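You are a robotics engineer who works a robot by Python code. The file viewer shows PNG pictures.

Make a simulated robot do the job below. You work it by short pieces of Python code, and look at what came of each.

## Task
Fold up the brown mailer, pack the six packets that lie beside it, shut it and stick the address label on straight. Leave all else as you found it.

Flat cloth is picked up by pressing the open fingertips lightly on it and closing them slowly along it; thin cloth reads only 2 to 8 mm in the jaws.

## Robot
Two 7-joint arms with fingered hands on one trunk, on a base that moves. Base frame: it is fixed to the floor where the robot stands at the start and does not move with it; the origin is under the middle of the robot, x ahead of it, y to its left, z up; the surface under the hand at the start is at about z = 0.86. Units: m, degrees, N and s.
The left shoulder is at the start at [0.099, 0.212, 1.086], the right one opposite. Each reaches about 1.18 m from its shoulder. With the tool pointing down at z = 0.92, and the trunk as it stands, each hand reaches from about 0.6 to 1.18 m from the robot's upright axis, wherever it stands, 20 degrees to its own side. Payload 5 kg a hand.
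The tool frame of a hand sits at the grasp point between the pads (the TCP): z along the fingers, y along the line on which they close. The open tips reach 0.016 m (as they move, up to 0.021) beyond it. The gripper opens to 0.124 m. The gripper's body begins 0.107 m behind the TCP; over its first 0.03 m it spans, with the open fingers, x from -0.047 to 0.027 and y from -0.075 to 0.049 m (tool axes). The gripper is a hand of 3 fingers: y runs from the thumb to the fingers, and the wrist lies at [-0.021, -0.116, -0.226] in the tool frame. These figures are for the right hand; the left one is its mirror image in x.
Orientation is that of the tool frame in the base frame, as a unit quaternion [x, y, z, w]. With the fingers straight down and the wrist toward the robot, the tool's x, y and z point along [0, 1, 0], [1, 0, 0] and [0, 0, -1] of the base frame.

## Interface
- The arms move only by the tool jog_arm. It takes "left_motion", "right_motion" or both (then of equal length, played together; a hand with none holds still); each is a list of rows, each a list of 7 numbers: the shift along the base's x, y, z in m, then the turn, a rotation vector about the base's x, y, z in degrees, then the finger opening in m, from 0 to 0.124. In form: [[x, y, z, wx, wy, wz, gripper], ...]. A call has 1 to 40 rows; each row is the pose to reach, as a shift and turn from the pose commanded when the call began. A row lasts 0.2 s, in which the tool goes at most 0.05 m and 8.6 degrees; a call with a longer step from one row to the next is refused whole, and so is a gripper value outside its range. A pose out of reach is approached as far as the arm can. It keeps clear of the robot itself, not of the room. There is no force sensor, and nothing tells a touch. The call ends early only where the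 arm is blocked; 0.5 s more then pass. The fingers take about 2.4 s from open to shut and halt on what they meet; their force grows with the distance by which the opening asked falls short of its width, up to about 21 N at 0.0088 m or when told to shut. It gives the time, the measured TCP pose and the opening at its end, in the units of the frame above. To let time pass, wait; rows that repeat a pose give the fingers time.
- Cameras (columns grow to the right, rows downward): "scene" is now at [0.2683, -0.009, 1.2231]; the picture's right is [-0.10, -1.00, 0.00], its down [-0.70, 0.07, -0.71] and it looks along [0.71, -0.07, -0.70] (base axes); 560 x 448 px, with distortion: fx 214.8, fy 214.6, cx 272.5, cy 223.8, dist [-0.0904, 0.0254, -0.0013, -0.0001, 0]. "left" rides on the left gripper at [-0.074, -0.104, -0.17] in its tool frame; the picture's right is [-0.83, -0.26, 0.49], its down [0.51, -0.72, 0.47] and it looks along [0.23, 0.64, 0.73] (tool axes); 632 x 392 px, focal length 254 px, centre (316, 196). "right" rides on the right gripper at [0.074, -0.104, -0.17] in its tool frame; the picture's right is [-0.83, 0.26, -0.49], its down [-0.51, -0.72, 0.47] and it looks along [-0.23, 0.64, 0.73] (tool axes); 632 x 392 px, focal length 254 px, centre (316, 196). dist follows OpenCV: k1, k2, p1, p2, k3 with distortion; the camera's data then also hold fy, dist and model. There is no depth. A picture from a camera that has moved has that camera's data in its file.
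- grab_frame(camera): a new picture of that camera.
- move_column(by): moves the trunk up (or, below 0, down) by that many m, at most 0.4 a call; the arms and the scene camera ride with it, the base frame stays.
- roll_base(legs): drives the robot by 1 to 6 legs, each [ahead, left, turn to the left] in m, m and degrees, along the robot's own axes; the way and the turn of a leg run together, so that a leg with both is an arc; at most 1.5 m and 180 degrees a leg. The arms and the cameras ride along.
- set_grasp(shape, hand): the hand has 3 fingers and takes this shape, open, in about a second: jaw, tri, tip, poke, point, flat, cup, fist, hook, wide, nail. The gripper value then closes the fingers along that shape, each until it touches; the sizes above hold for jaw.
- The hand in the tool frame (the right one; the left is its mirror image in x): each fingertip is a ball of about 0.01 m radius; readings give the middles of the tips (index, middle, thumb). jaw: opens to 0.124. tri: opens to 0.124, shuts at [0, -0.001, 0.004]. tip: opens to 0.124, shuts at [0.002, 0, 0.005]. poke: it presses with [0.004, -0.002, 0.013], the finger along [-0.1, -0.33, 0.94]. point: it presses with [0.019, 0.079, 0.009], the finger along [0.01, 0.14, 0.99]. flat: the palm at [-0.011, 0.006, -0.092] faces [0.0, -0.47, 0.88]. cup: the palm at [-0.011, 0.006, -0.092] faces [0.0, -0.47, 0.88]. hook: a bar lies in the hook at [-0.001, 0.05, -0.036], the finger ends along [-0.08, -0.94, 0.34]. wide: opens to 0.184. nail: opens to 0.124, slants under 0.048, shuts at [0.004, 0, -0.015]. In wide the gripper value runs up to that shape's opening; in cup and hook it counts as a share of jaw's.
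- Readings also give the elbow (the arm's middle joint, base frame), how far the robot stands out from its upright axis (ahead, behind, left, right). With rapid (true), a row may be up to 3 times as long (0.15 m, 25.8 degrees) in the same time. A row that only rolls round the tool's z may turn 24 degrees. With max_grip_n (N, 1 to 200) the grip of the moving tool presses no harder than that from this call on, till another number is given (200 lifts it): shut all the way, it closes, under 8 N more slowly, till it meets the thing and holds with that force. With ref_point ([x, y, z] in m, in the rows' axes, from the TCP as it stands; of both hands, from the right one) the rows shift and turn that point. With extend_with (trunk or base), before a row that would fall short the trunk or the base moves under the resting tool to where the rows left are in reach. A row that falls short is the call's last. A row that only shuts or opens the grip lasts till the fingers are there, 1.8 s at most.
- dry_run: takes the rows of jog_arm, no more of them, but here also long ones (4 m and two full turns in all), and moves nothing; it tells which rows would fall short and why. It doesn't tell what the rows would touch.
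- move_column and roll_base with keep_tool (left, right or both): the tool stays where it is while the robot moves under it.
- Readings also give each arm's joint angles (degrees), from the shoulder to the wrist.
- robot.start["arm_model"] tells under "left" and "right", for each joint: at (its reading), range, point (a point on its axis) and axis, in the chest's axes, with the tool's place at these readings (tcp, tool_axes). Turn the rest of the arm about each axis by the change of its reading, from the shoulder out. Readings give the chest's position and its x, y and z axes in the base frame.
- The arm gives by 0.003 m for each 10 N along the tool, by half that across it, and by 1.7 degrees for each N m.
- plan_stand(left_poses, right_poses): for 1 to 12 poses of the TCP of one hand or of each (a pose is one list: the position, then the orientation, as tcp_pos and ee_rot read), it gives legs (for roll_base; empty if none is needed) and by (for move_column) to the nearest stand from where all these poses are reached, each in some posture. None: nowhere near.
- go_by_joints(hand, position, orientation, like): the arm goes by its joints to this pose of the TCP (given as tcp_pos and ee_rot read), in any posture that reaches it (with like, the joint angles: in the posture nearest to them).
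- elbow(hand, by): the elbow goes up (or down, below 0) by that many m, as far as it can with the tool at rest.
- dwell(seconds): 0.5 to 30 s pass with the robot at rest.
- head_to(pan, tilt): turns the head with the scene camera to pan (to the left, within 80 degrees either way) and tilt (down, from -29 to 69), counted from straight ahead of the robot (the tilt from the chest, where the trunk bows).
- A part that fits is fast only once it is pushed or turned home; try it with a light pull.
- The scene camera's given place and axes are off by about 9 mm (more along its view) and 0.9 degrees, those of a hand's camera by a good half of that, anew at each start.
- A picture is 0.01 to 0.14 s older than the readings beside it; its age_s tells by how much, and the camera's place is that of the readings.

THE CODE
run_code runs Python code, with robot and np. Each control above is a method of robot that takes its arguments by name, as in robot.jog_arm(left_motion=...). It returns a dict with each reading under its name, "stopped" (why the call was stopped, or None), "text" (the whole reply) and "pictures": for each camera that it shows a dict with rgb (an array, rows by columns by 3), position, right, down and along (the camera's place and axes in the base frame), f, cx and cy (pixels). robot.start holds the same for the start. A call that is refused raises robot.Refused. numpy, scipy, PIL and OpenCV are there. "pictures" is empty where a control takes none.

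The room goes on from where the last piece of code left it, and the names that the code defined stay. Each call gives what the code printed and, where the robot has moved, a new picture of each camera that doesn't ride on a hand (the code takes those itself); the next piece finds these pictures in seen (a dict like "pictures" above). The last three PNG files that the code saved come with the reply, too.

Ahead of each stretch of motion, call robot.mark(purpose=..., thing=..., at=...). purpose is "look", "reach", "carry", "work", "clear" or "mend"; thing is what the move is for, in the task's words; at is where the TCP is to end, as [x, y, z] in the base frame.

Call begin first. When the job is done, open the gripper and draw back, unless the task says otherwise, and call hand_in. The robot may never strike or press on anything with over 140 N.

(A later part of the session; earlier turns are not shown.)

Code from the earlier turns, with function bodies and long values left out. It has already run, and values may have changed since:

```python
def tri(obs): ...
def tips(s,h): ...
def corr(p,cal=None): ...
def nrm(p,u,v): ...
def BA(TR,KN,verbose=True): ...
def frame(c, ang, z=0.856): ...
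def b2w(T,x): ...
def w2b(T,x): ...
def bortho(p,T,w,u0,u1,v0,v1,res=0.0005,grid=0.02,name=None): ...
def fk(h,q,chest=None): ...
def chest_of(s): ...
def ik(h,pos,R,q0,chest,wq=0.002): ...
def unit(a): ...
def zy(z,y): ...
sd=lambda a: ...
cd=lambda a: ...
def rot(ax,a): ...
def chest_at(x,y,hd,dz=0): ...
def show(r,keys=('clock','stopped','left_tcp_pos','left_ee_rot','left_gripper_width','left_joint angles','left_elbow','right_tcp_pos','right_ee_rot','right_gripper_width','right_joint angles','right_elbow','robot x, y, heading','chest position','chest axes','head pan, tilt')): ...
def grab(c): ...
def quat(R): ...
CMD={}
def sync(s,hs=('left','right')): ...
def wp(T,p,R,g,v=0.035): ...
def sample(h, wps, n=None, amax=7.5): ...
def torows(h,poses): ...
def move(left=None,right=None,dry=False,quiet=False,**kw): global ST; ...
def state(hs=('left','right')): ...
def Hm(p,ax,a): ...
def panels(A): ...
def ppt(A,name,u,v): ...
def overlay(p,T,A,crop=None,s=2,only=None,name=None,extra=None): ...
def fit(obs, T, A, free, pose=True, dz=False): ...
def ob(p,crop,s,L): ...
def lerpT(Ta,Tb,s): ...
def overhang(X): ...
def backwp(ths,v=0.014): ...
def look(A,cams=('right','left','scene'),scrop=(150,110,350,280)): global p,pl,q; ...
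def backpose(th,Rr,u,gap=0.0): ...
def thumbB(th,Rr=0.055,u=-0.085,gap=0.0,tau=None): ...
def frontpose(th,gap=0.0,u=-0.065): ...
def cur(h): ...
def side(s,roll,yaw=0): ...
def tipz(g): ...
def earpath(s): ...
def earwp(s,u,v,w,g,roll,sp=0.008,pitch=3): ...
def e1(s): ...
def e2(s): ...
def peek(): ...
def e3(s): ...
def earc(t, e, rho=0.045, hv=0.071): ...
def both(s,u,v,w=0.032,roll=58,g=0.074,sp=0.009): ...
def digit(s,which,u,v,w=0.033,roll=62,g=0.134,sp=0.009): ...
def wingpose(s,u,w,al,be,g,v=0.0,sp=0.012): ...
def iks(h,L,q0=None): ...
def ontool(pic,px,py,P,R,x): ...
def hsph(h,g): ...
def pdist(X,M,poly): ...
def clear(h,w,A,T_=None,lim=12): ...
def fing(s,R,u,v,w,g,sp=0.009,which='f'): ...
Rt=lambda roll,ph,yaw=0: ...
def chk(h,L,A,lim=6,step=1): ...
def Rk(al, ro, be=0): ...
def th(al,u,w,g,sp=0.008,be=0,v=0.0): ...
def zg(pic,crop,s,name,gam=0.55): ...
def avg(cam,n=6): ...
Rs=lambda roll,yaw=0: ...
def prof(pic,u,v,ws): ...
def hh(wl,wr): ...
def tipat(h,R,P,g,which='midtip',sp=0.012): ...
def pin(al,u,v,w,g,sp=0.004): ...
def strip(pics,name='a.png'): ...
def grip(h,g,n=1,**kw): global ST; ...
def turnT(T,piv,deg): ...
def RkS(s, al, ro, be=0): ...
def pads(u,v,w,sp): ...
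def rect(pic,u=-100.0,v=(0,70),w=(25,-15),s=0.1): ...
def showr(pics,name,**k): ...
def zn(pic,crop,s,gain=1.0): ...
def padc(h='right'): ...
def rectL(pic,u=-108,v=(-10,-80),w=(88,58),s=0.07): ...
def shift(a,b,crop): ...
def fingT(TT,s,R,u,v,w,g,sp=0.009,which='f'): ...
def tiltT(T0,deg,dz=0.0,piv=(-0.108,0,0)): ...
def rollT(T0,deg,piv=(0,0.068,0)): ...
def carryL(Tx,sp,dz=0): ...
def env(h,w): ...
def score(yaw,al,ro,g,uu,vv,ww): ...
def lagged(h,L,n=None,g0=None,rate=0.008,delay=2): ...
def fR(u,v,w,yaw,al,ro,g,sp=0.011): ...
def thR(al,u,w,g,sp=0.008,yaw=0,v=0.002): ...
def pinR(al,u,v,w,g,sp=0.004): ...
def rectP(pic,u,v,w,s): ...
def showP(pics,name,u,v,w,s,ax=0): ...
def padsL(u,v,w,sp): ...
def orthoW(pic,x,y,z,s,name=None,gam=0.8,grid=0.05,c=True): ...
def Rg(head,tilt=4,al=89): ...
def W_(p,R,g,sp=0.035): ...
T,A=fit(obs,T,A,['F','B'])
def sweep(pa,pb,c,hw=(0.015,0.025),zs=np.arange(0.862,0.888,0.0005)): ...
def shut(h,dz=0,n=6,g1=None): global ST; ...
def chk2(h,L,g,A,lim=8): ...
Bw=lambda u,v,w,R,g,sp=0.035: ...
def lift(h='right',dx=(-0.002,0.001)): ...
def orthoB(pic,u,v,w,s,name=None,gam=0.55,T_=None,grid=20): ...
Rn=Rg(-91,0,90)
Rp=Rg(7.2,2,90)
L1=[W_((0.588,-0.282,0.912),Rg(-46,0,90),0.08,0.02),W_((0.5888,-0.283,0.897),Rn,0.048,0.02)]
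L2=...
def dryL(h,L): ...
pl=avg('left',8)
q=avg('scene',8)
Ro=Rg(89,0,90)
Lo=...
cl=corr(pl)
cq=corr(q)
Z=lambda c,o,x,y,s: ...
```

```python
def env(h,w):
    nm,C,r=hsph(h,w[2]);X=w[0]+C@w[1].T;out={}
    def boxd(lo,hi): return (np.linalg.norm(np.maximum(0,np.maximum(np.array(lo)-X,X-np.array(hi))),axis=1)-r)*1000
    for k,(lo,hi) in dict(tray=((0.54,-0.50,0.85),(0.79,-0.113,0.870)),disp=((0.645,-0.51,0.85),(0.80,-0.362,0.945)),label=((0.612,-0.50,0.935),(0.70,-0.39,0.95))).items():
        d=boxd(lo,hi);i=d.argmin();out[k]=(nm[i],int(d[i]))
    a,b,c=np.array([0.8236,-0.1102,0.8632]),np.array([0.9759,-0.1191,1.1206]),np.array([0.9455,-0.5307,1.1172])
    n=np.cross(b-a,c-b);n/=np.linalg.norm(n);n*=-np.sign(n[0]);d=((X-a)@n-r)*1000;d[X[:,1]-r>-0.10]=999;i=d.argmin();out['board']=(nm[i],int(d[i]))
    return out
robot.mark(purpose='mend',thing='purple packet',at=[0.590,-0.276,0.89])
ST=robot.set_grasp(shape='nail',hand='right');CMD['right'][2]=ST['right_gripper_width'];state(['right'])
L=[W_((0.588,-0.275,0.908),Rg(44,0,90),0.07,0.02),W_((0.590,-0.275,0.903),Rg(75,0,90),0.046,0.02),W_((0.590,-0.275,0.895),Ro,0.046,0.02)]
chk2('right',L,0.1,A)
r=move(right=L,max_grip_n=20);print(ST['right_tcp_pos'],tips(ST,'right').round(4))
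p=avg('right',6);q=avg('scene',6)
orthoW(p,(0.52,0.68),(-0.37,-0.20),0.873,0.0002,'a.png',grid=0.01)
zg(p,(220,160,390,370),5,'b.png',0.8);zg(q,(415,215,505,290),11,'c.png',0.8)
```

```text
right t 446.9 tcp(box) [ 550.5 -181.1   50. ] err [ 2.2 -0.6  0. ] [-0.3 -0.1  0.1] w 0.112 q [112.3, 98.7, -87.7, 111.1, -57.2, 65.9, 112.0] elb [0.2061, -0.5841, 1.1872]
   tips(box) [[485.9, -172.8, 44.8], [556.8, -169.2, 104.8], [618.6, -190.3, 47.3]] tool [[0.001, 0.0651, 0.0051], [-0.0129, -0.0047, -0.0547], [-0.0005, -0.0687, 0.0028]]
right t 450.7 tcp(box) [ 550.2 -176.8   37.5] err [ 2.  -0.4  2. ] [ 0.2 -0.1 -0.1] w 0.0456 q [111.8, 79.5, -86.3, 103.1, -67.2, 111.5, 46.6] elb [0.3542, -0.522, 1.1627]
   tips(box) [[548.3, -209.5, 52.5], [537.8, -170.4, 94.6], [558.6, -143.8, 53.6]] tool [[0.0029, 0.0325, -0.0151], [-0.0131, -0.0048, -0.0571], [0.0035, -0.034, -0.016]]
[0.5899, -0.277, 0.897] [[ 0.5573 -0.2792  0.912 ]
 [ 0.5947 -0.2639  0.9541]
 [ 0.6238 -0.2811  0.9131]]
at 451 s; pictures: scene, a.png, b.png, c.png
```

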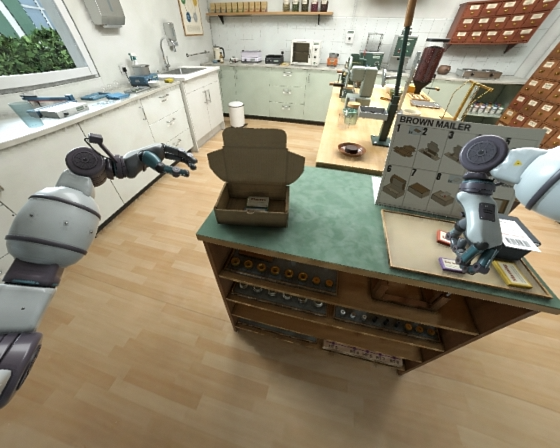

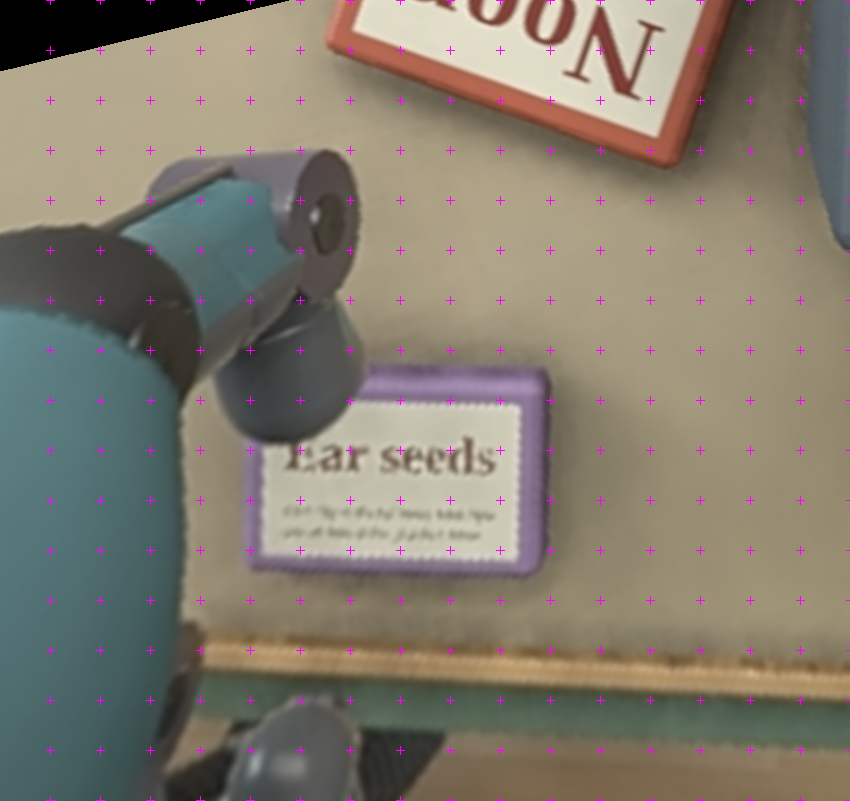

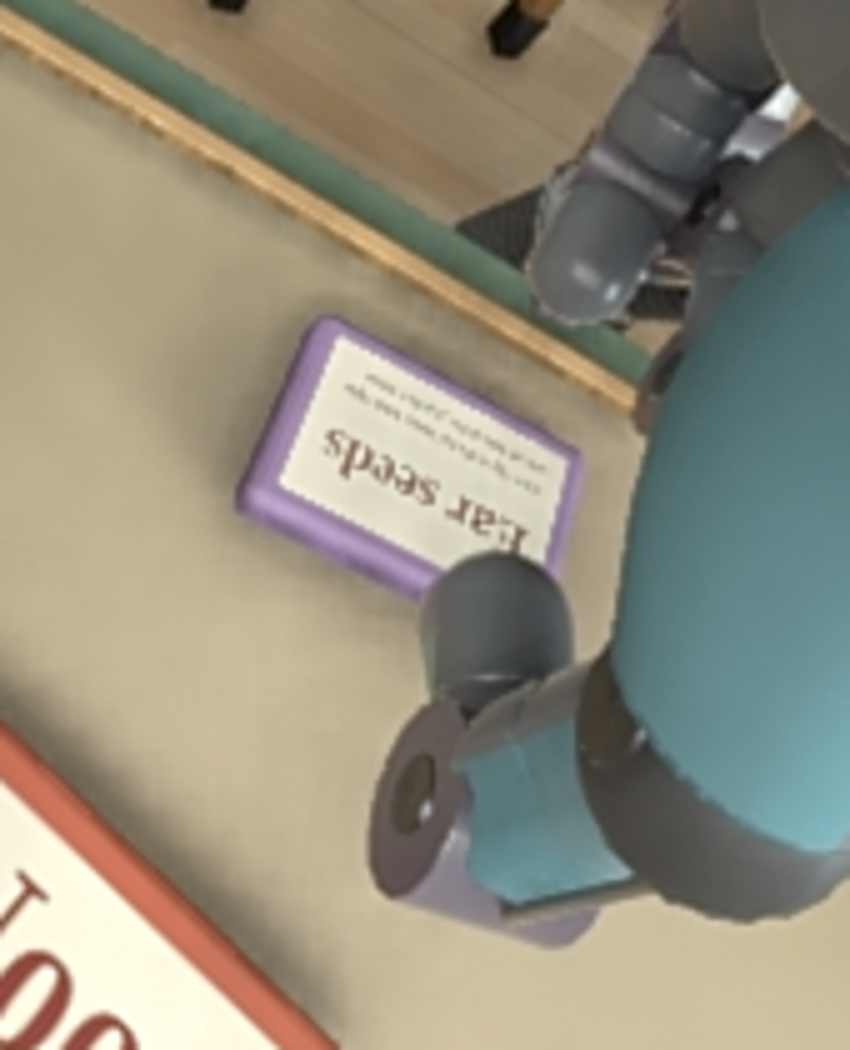

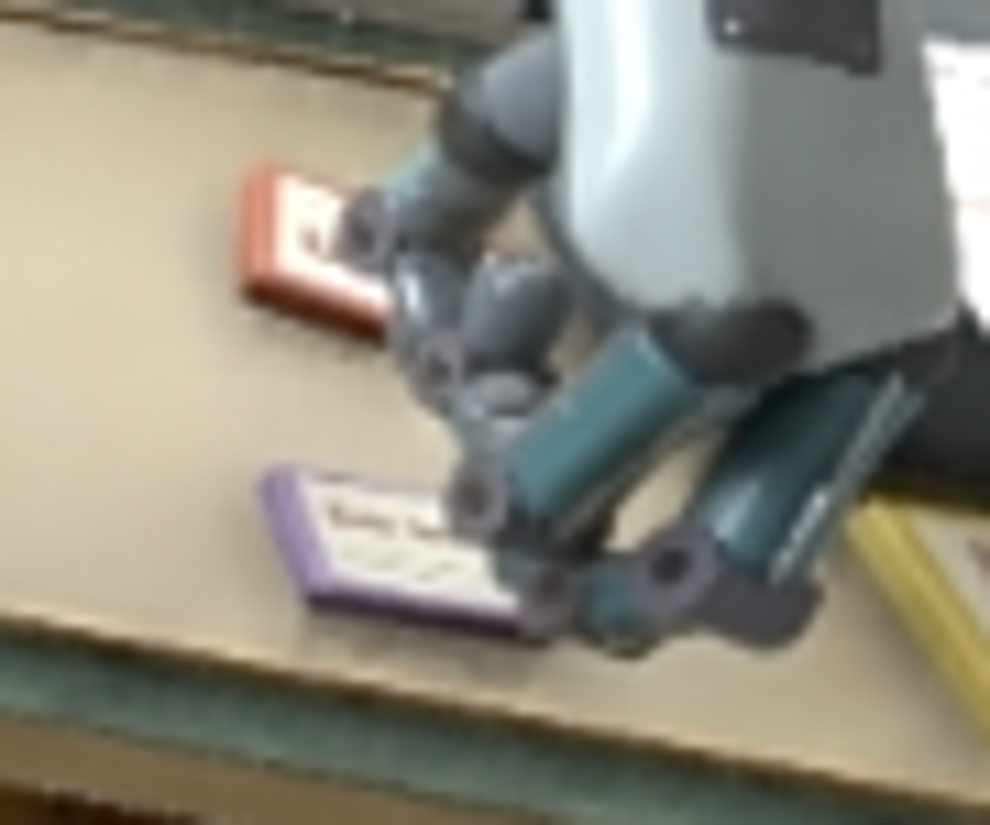

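```python
p_u1=p
r=move(right=[W_((0.587,-0.2765,0.872),Ro,0.046,0.012),W_((0.587,-0.2765,0.8645),Ro,0.046,0.006)]);print(ST['right_tcp_pos'],tips(ST,'right').round(4))
p=avg('right',6);q=avg('scene',6);pl=avg('left',6)
orthoW(p,(0.52,0.68),(-0.37,-0.20),0.8745,0.0002,'a.png',grid=0.01)
o=overlay(p,T,A,(220,160,390,370),5,name='b.png',extra=tips(ST,'right'));zg(q,(415,215,505,290),11,'c.png',0.8)
```

```text
right t 451.8 tcp(box) [ 551.8 -180.     5.8] err [ 2.5 -0.3  0.8] [ 0.1 -0.2 -0.1] w 0.0454 q [109.2, 79.4, -87.1, 102.9, -68.8, 108.8, 45.3] elb [0.3515, -0.523, 1.1546]
   tips(box) [[549.8, -212.9, 19.6], [539.4, -173.4, 62.9], [560.2, -146.9, 21.9]] tool [[0.0028, 0.0329, -0.0139], [-0.0131, -0.0048, -0.0571], [0.0035, -0.034, -0.016]]
[0.587, -0.279, 0.8653] [[ 0.554  -0.2811  0.8791]
 [ 0.5919 -0.2658  0.9224]
 [ 0.6209 -0.2831  0.8814]]
Traceback (most recent call last):
  File "code222", line 5, in <module>
    o=overlay(p,T,A,(220,160,390,370),5,name='b.png',extra=tips(ST,'right'));zg(q,(415,215,505,290),11,'c.png',0.8)
  File "code17", line 35, in overlay
    if name: Image.fromarray(o).save(name)
             ~~~~~~~~~~~~~~~^^^
TypeError: Cannot handle this data type: (1, 1, 3), <f8
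at 452 s; pictures: scene, a.png
```

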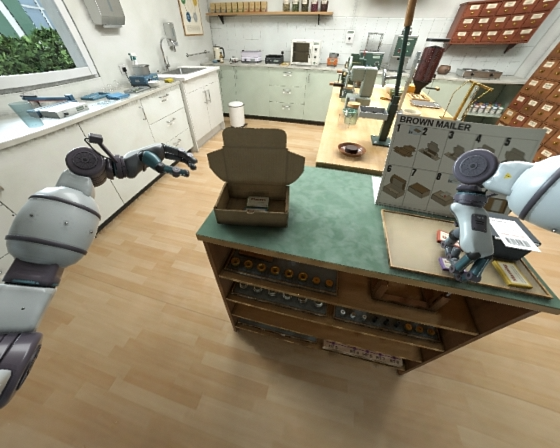

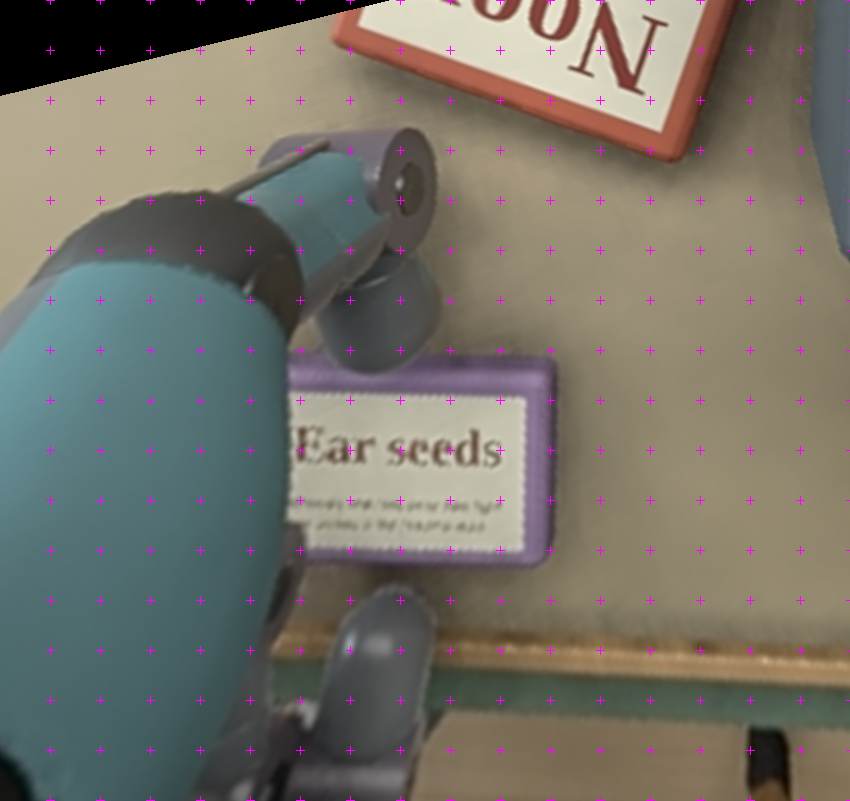

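```python
r=move(right=[W_((0.5892,-0.2765,0.8615),Ro,0.046,0.004),W_((0.5895,-0.2765,0.8585),Ro,0.046,0.004)]);print(ST['right_tcp_pos'],tips(ST,'right').round(4))
r=shut('right',0,5)
p=avg('right',6);q=avg('scene',6)
orthoW(p,(0.52,0.68),(-0.37,-0.20),0.8745,0.0002,'a.png',grid=0.01)
zg(p,(220,160,390,370),5,'b.png',0.8);zg(q,(415,215,505,290),11,'c.png',0.8)
```

```text
right t 452.6 tcp(box) [ 548.9 -178.1    2.9] err [-0.7 -0.9  3.9] [-0.3 -0.  -0.1] w 0.0456 q [108.9, 78.9, -87.1, 102.1, -68.8, 108.9, 44.9] elb [0.3538, -0.5197, 1.1519]
   tips(box) [[546.5, -209.8, 18.5], [536.6, -171.2, 60.0], [557.4, -144.9, 18.8]] tool [[0.0022, 0.0318, -0.0155], [-0.0131, -0.0048, -0.0571], [0.0035, -0.034, -0.016]]
[0.5885, -0.2759, 0.8624] [[ 0.5567 -0.2774  0.878 ]
 [ 0.5938 -0.2628  0.9195]
 [ 0.6225 -0.2801  0.8783]]
right t 454.0 tcp(box) [ 550.2 -177.8    1.2] err [ 0.5 -0.7  2.2] [ 0.  -0.  -0.3] w 0.0362 q [108.9, 78.9, -87.1, 102.2, -68.9, 108.6, 45.0] elb [0.3538, -0.5197, 1.1519]
   tips(box) [[550.1, -204.9, 16.0], [538.2, -170.7, 65.9], [556.8, -149.5, 17.3]] tool [[0.0039, 0.0268, -0.0148], [-0.0129, -0.0053, -0.0647], [0.0023, -0.029, -0.0161]]
[0.5889, -0.2771, 0.8607] [[0.562, -0.2804, 0.8755], [0.5945, -0.2643, 0.9254], [0.6178, -0.2801, 0.8768]]
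at 454 s; pictures: scene, a.png, b.png, c.png
```

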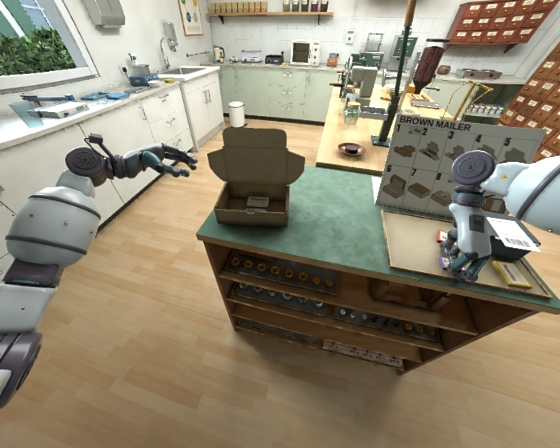

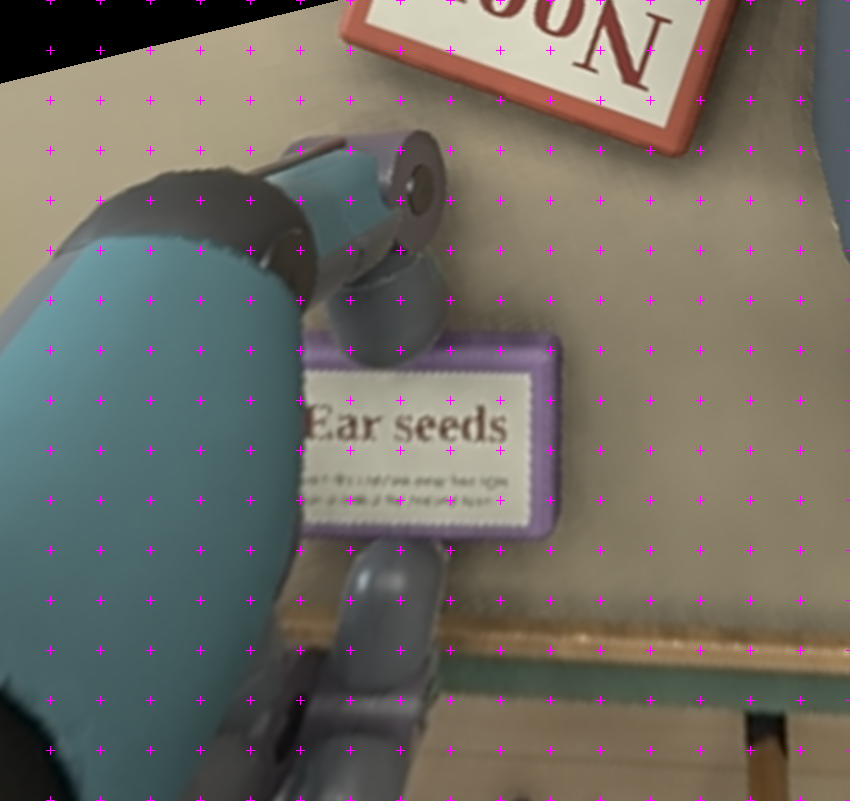

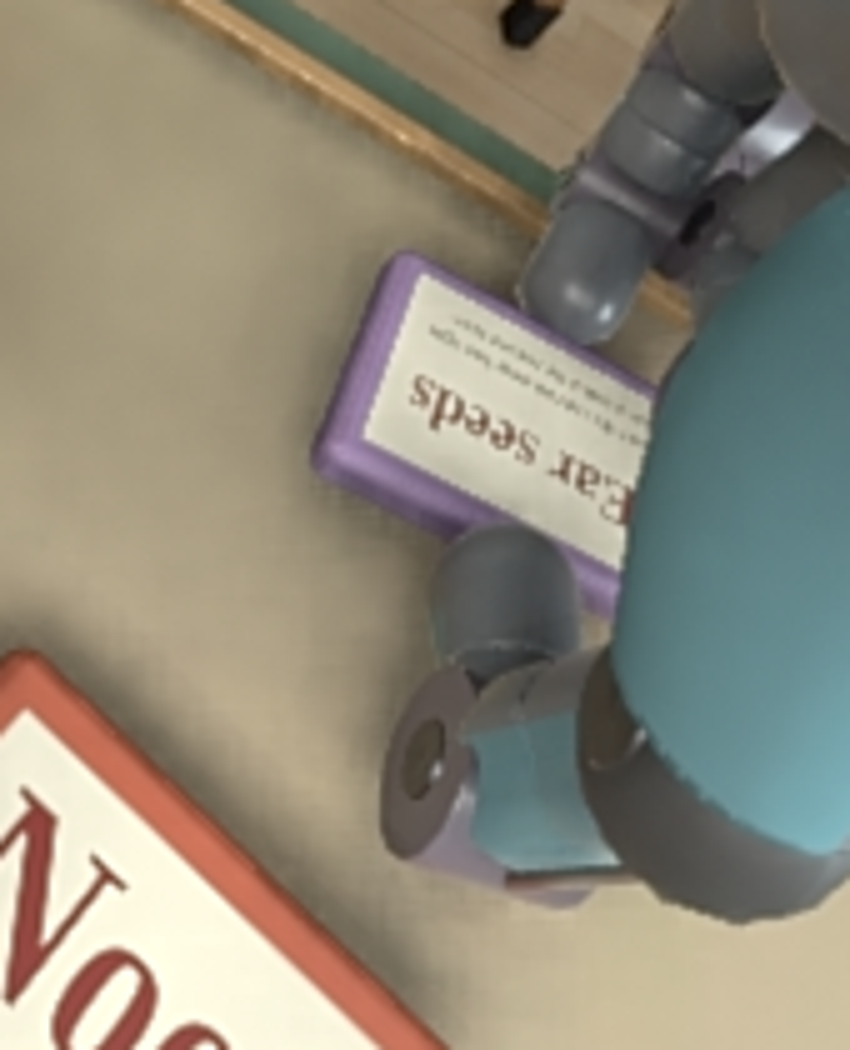

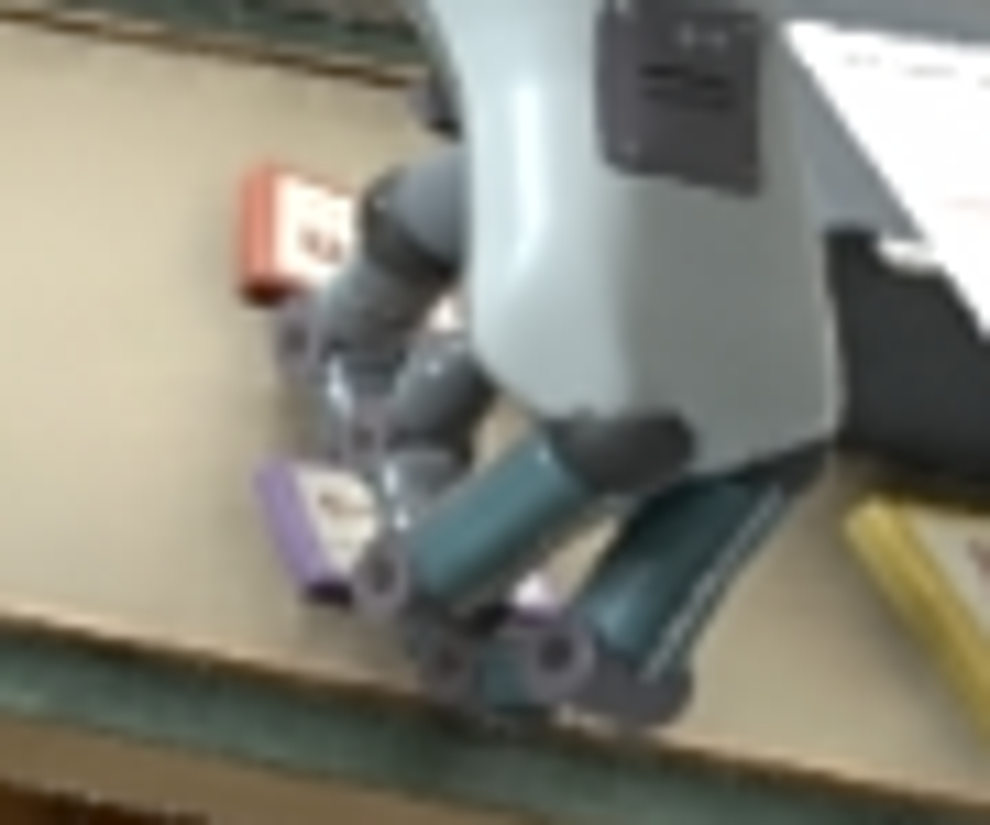

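```python
robot.mark(purpose='carry',thing='purple packet',at=b2w(T,(0,-0.018,0.012)).round(3).tolist())
p0=CMD['right'][0].copy()
r=move(right=[W_(p0+[0,0,0.006],Ro,0,0.006),W_(p0+[0,0,0.022],Ro,0,0.008)]);print(ST['right_tcp_pos'],tips(ST,'right').round(4))
p=grab('right');zg(p,(220,160,390,370),5,'a.png',0.8)
p=avg('right',4);q=avg('scene',6)
zg(p,(220,160,390,370),5,'b.png',0.8);zg(q,(415,215,505,290),11,'c.png',0.8)
```

```text
right t 455.1 tcp(box) [ 552.  -177.1   22.1] err [2.3 0.  1.1] [ 0.2 -0.1 -0.3] w 0.036 q [109.8, 79.4, -85.8, 102.8, -68.1, 110.4, 45.9] elb [0.3507, -0.5234, 1.1575]
   tips(box) [[551.8, -204.3, 36.8], [539.8, -172.7, 90.5], [559.3, -148.4, 39.6]] tool [[0.0039, 0.0268, -0.0148], [-0.0126, -0.0029, -0.0684], [0.003, -0.0296, -0.0174]]
[0.5898, -0.2788, 0.8816] [[ 0.5629 -0.2821  0.8963]
 [ 0.5927 -0.2662  0.95  ]
 [ 0.6193 -0.2824  0.8991]]
at 455 s; pictures: scene, a.png, b.png, c.png
```

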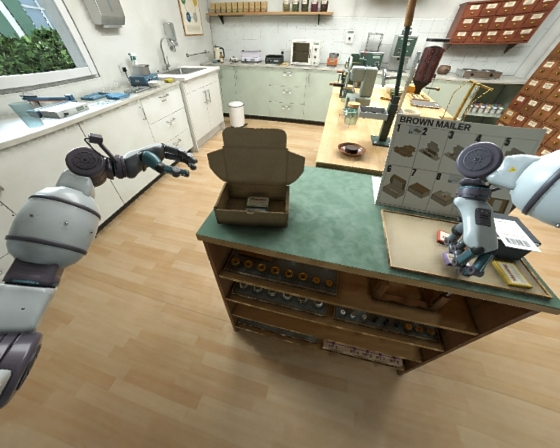

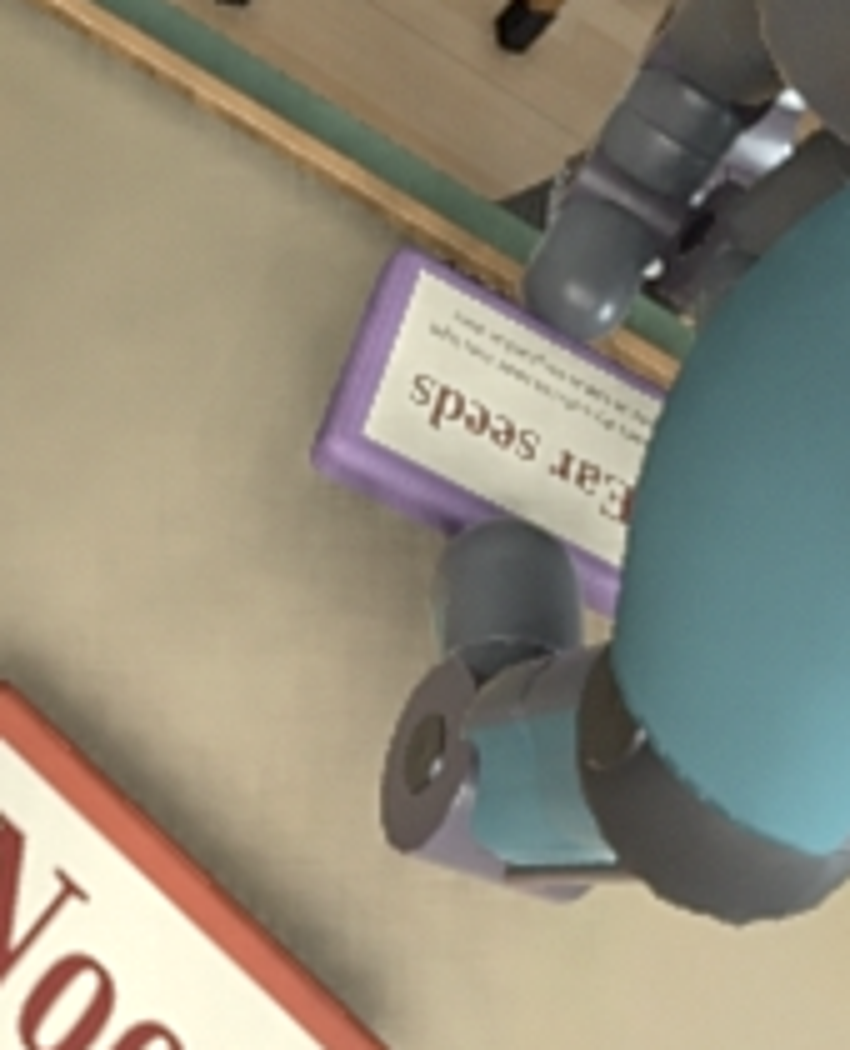

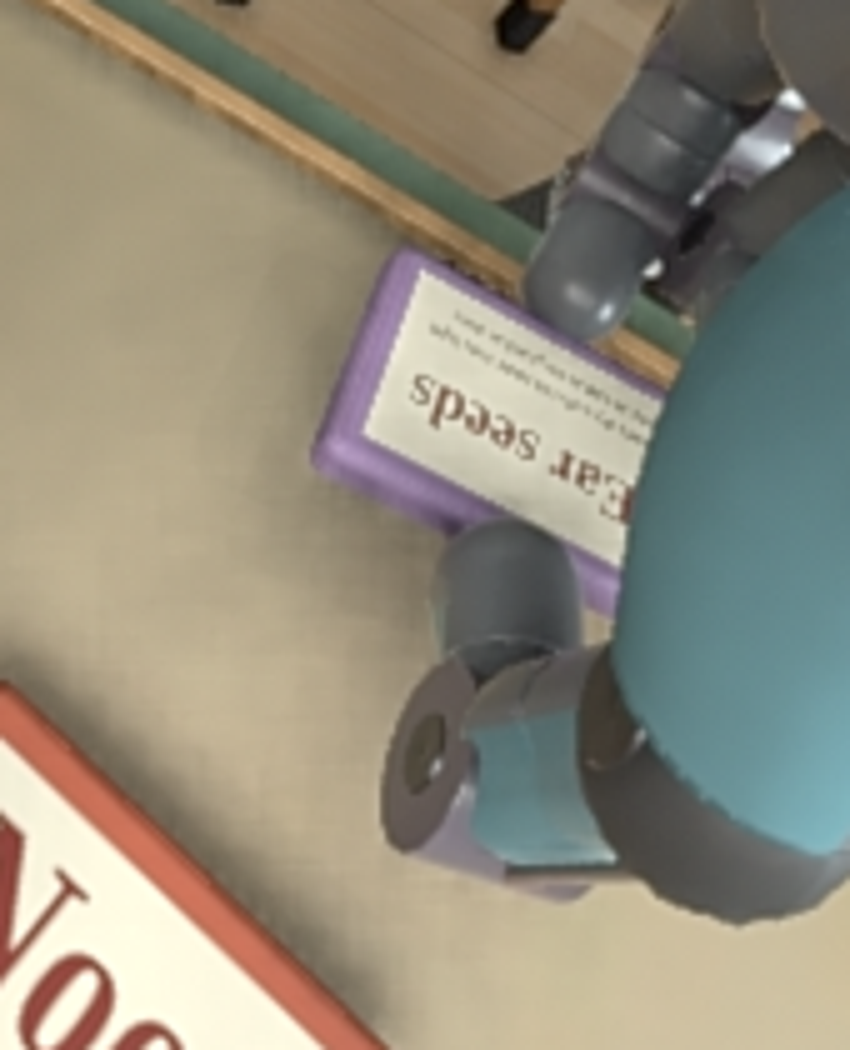

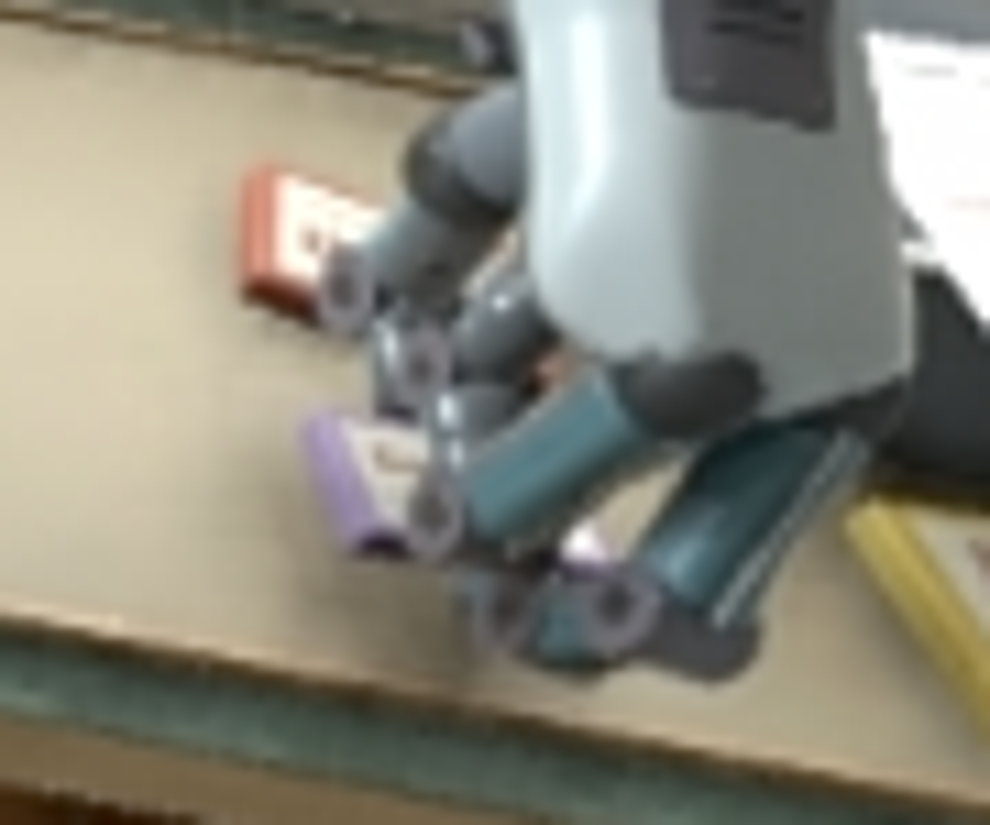

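```python
Rp=Rg(7.2,1,90)
L=[W_((0.592,-0.262,0.905),Rg(85,0,90),0,0.015),W_((0.61,-0.12,0.94),Rg(55,0,90),0,0.035),Bw(160,-35,98,Rg(17,1,90),0,0.035),Bw(30,-24,92,Rp,0,0.03),Bw(0,-23,68,Rp,0,0.018),Bw(-1,-23,30,Rp,0,0.015),Bw(-1,-23,19,Rp,0,0.008)]
chk2('right',L,0.075,A);move(right=L,dry=True)
r=move(right=L)
p=avg('right',4);zg(p,(200,160,390,370),4,'a.png',0.6)
pl=avg('left',6);zg(pl,(290,230,460,392),6,'b.png',0.5)
orthoB(p,(-70.,80.),(-80.,80.),24,0.2,'c.png')
```

```text
23 [ -1. -23.  19.] {'base': ('idxtip', 2), 'table': ('idxtip', 2)} {}
24 rows: every row is in reach
right fingertips at the last pose, as now bent (base frame): [[0.666, 0.314, 0.894], [0.686, 0.286, 0.947], [0.674, 0.259, 0.896]]
right t 460.3 tcp(box) [  0.8 -21.7  19.2] err [1.8 1.3 0.2] [-0.2 -0.2 -0.1] w 0.036 q [116.9, 36.9, -92.3, 93.7, -77.8, 51.4, 151.2] elb [0.5594, -0.2408, 1.1414]
   tips(box) [[-26.1, -25.8, 33.9], [3.5, -10.1, 87.8], [30.3, -25.0, 36.6]] tool [[0.0039, 0.0268, -0.0148], [-0.0126, -0.0029, -0.0684], [0.003, -0.0296, -0.0174]]
at 460 s; pictures: scene, a.png, b.png, c.png
```

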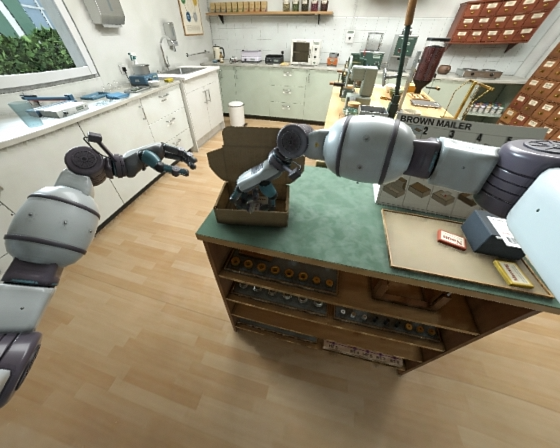

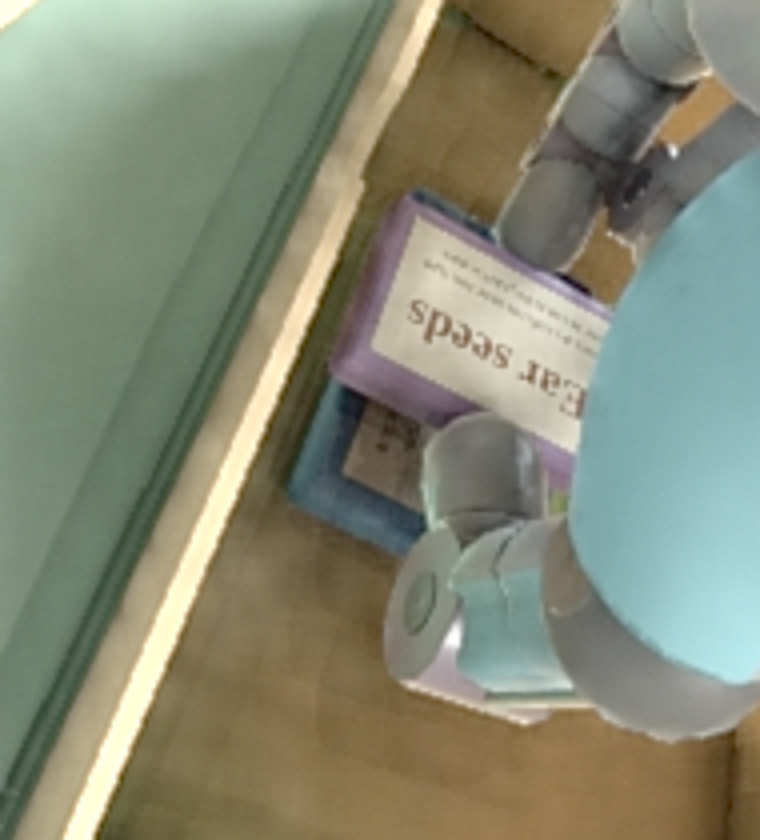

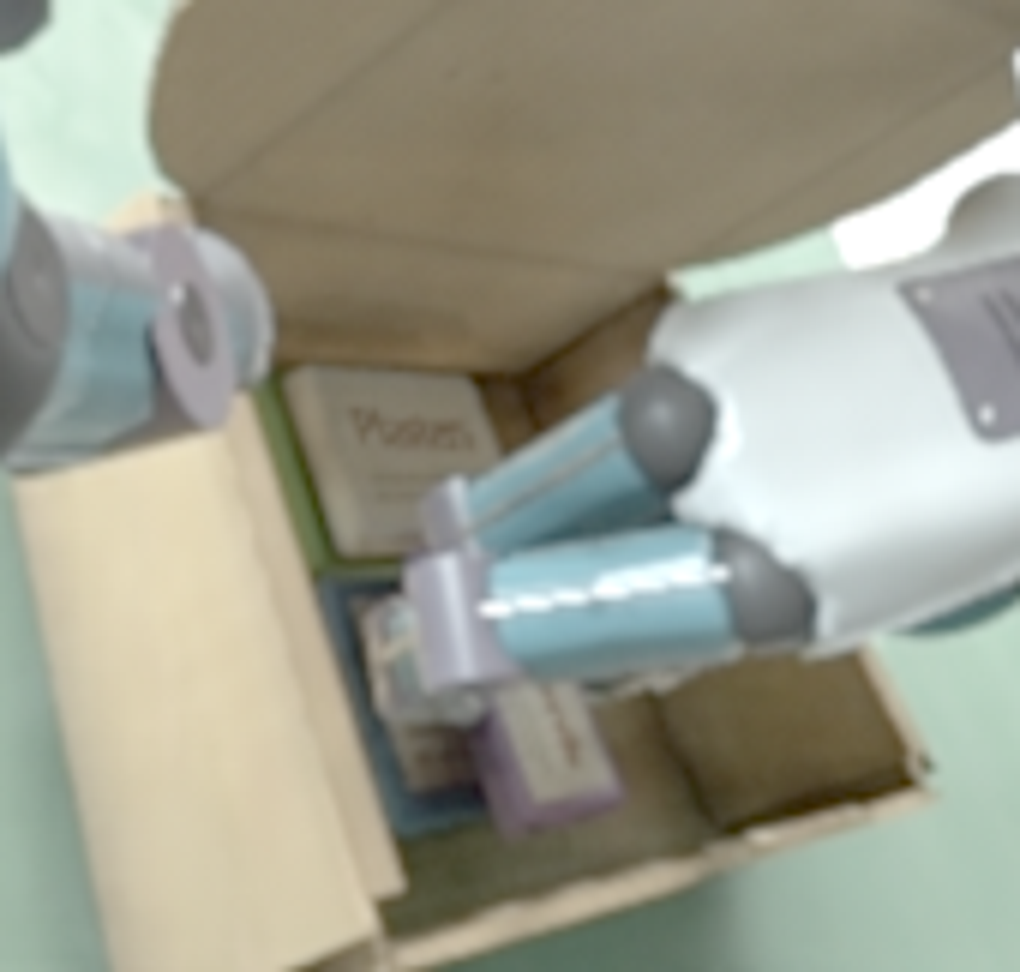

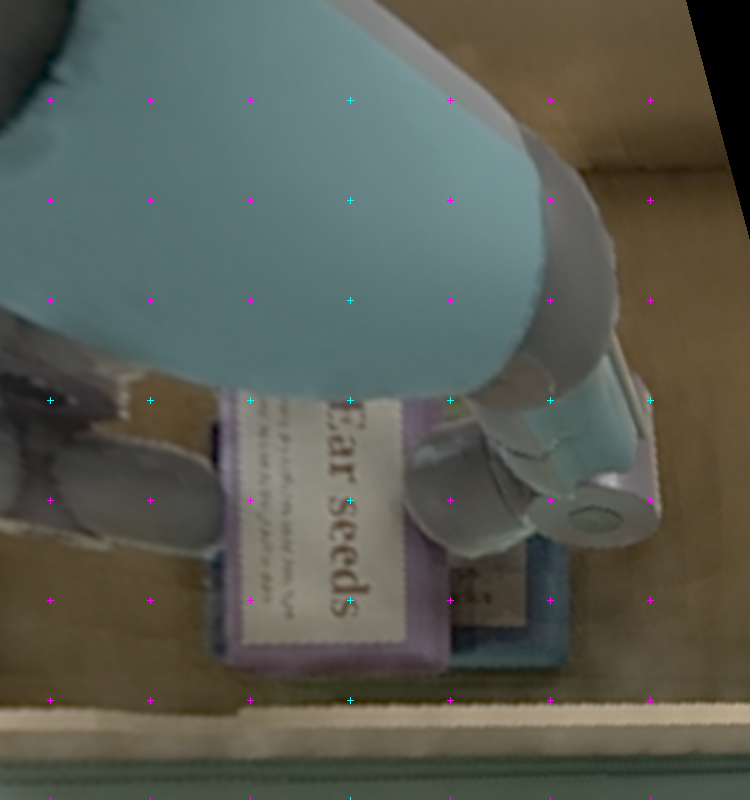

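```python
r=move(right=[Bw(-1,-24.5,15,Rp,0,0.005),Bw(-1,-24,12,Rp,0,0.004),Bw(-1,-16,11.5,Rp,0,0.005)])
robot.mark(purpose='clear',thing='purple packet',at=b2w(T,(0,-0.016,0.0115)).round(3).tolist())
r=grip('right',0.047)
p=avg('right',4);zg(p,(200,160,390,370),4,'a.png',0.6)
pl=avg('left',6);zg(pl,(290,230,460,392),6,'b.png',0.5)
orthoB(p,(-70.,80.),(-80.,80.),23,0.2,'c.png')
```

```text
right t 461.5 tcp(box) [  0.4 -14.9  12.3] err [1.4 1.1 0.8] [-0.2 -0.2 -0.1] w 0.036 q [116.2, 36.5, -92.2, 92.5, -77.7, 51.2, 150.2] elb [0.5539, -0.2383, 1.1383]
   tips(box) [[-26.4, -19.0, 27.0], [3.2, -3.3, 80.9], [30.0, -18.2, 29.7]] tool [[0.0039, 0.0268, -0.0148], [-0.0126, -0.0029, -0.0684], [0.003, -0.0296, -0.0174]]
right t 463.1 tcp(box) [  0.5 -14.8  12.4] err [1.5 1.2 0.9] [-0.2 -0.2 -0.1] w 0.0471 q [116.2, 36.5, -92.2, 92.5, -77.7, 51.2, 150.1] elb [0.5539, -0.2383, 1.1383]
   tips(box) [[-32.9, -18.1, 27.5], [3.9, -3.7, 70.9], [36.0, -17.3, 28.1]] tool [[0.0031, 0.0333, -0.0152], [-0.0119, -0.0036, -0.0583], [0.0022, -0.0356, -0.0156]]
at 463 s; pictures: scene, a.png, b.png, c.png
```

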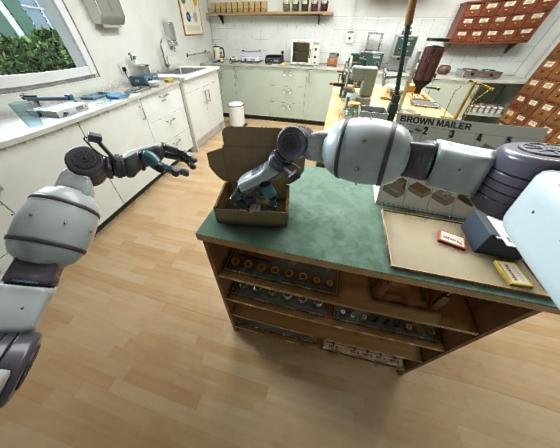

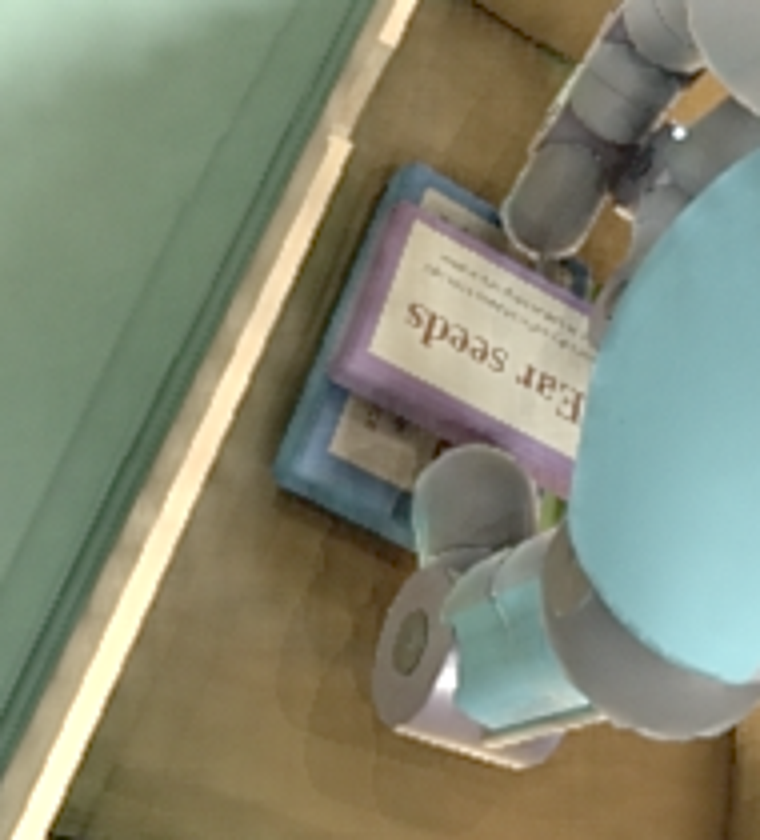

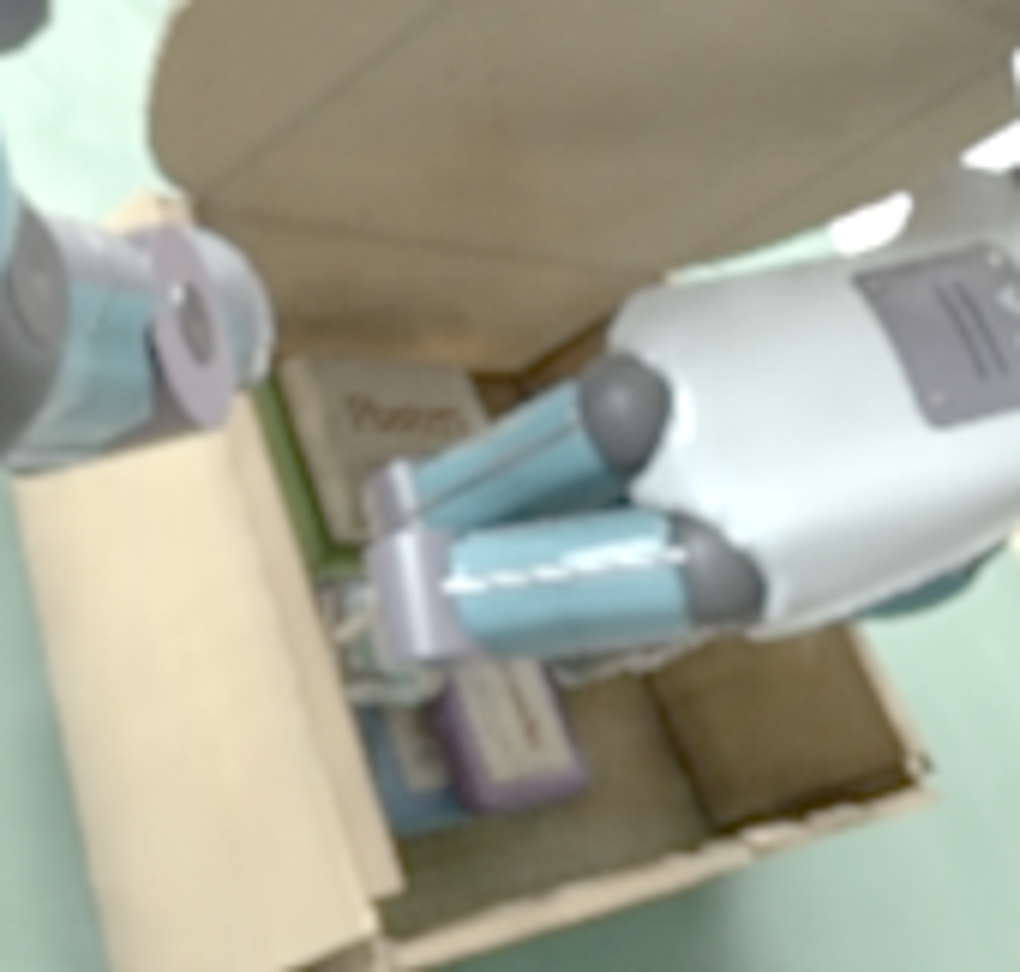

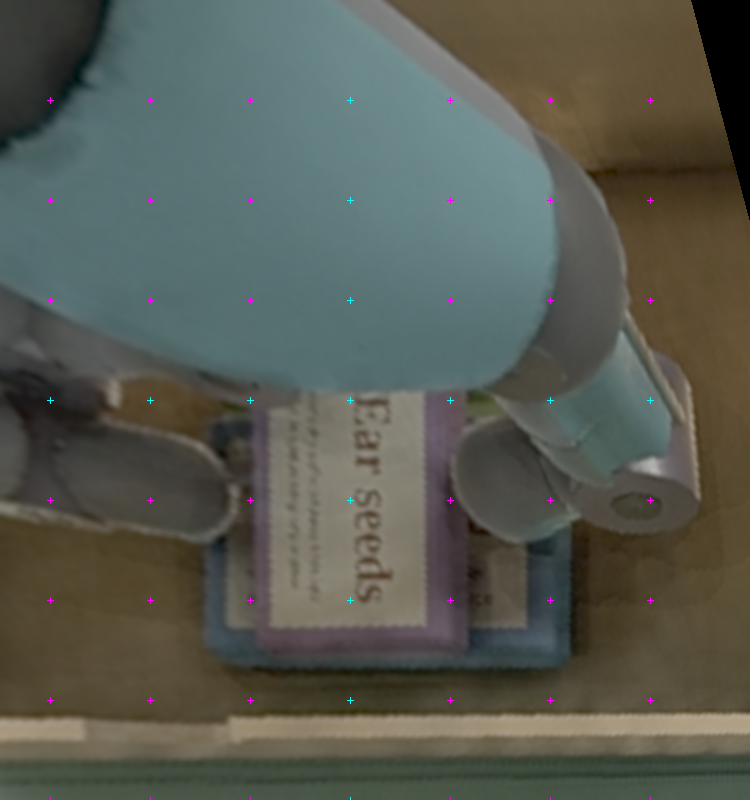

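```python
robot.mark(purpose='clear',thing='purple packet',at=b2w(T,(0.15,-0.025,0.12)).round(3).tolist())
L=[Bw(0,-17,30,Rp,0.047,0.012),Bw(3,-22,80,Rp,0.047,0.025),Bw(30,-24,104,Rp,0.047,0.035),Bw(230,-28,115,Rg(25,1,90),0.047,0.045)]
chk2('right',L,0.075,A)
r=move(right=L,max_grip_n=20)
ST=robot.set_grasp(shape='jaw',hand='right');CMD['right'][2]=ST['right_gripper_width'];state(['right'])
Rr=Rg(71,0.5,90)
L=[W_((0.69,-0.20,0.96),Rg(58,0,90),0.064,0.04),W_((0.685,-0.295,0.925),Rr,0.064,0.025),W_((0.684,-0.307,0.905),Rr,0.064,0.012),W_((0.684,-0.307,0.895),Rr,0.064,0.01)]
for w in lagged('right',L): print(round(w[2],3),env('right',w))
move(right=L,dry=True)
```

```text
0 [ -0. -17.  22.] {'base': ('idxtip', 6), 'tuck': ('wrist', 5), 'table': ('idxtip', 5)} {}
right t 465.6 tcp(box) [229.9 -28.4 115.2] err [-0.1 -0.4  0.2] [-0.1  0.2 -0.3] w 0.0483 q [118.6, 56.6, -83.7, 95.7, -59.5, 74.1, 118.4] elb [0.4898, -0.3901, 1.1684]
   tips(box) [[198.1, -41.6, 131.0], [230.6, -15.1, 171.9], [264.6, -20.0, 130.6]] tool [[0.0028, 0.0343, -0.0157], [-0.0134, -0.0044, -0.0565], [0.0022, -0.0356, -0.0156]]
right t 466.5 tcp(box) [229.4 -28.2 114.9] err [-0.6 -0.2 -0.1] [-0.2  0.  -0.4] w 0.1148 q [118.7, 56.4, -83.8, 95.6, -59.6, 74.2, 118.6] elb [0.493, -0.3852, 1.1682]
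   tips(box) [[166.2, -56.9, 109.6], [158.8, -33.2, 110.3], [296.0, -8.4, 112.0]] tool [[0.0086, 0.0689, 0.0052], [-0.0162, 0.0689, 0.0049], [0.001, -0.0695, 0.0028]]
0.115 {'tray': ('thtip', 115), 'disp': ('cam', 302), 'label': ('cam', 322), 'board': ('wrist', 165)}
0.115 {'tray': ('thtip', 95), 'disp': ('cam', 271), 'label': ('cam', 289), 'board': ('wrist', 156)}
0.107 {'tray': ('thtip', 85), 'disp': ('cam', 243), 'label': ('cam', 259), 'board': ('thtip', 118)}
0.1 {'tray': ('thtip', 83), 'disp': ('th2', 214), 'label': ('cam', 232), 'board': ('thtip', 115)}
0.092 {'tray': ('idxtip', 79), 'disp': ('th2', 181), 'label': ('cam', 209), 'board': ('thtip', 112)}
0.085 {'tray': ('idxtip', 76), 'disp': ('th2', 148), 'label': ('th2', 179), 'board': ('thtip', 110)}
0.077 {'tray': ('idxtip', 72), 'disp': ('th2', 119), 'label': ('th2', 149), 'board': ('thtip', 108)}
0.07 {'tray': ('idxtip', 64), 'disp': ('th2', 98), 'label': ('th2', 130), 'board': ('thtip', 105)}
0.064 {'tray': ('idxtip', 56), 'disp': ('th2', 78), 'label': ('th2', 110), 'board': ('thtip', 102)}
0.064 {'tray': ('idxtip', 47), 'disp': ('th2', 57), 'label': ('th1', 90), 'board': ('thtip', 97)}
0.064 {'tray': ('idxtip', 39), 'disp': ('th1', 37), 'label': ('th1', 71), 'board': ('thtip', 92)}
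0.064 {'tray': ('idxtip', 29), 'disp': ('th1', 30), 'label': ('th1', 64), 'board': ('thtip', 87)}
0.064 {'tray': ('idxtip', 19), 'disp': ('th1', 24), 'label': ('th1', 57), 'board': ('thtip', 82)}
0.064 {'tray': ('idxtip', 9), 'disp': ('th1', 23), 'label': ('th0', 55), 'board': ('thtip', 77)}
14 rows: every row is in reach
right fingertips at the last pose, as now bent (base frame): [[0.614, -0.294, 0.891], [0.622, -0.27, 0.891], [0.753, -0.333, 0.894]]
at 467 s; pictures: scene
```

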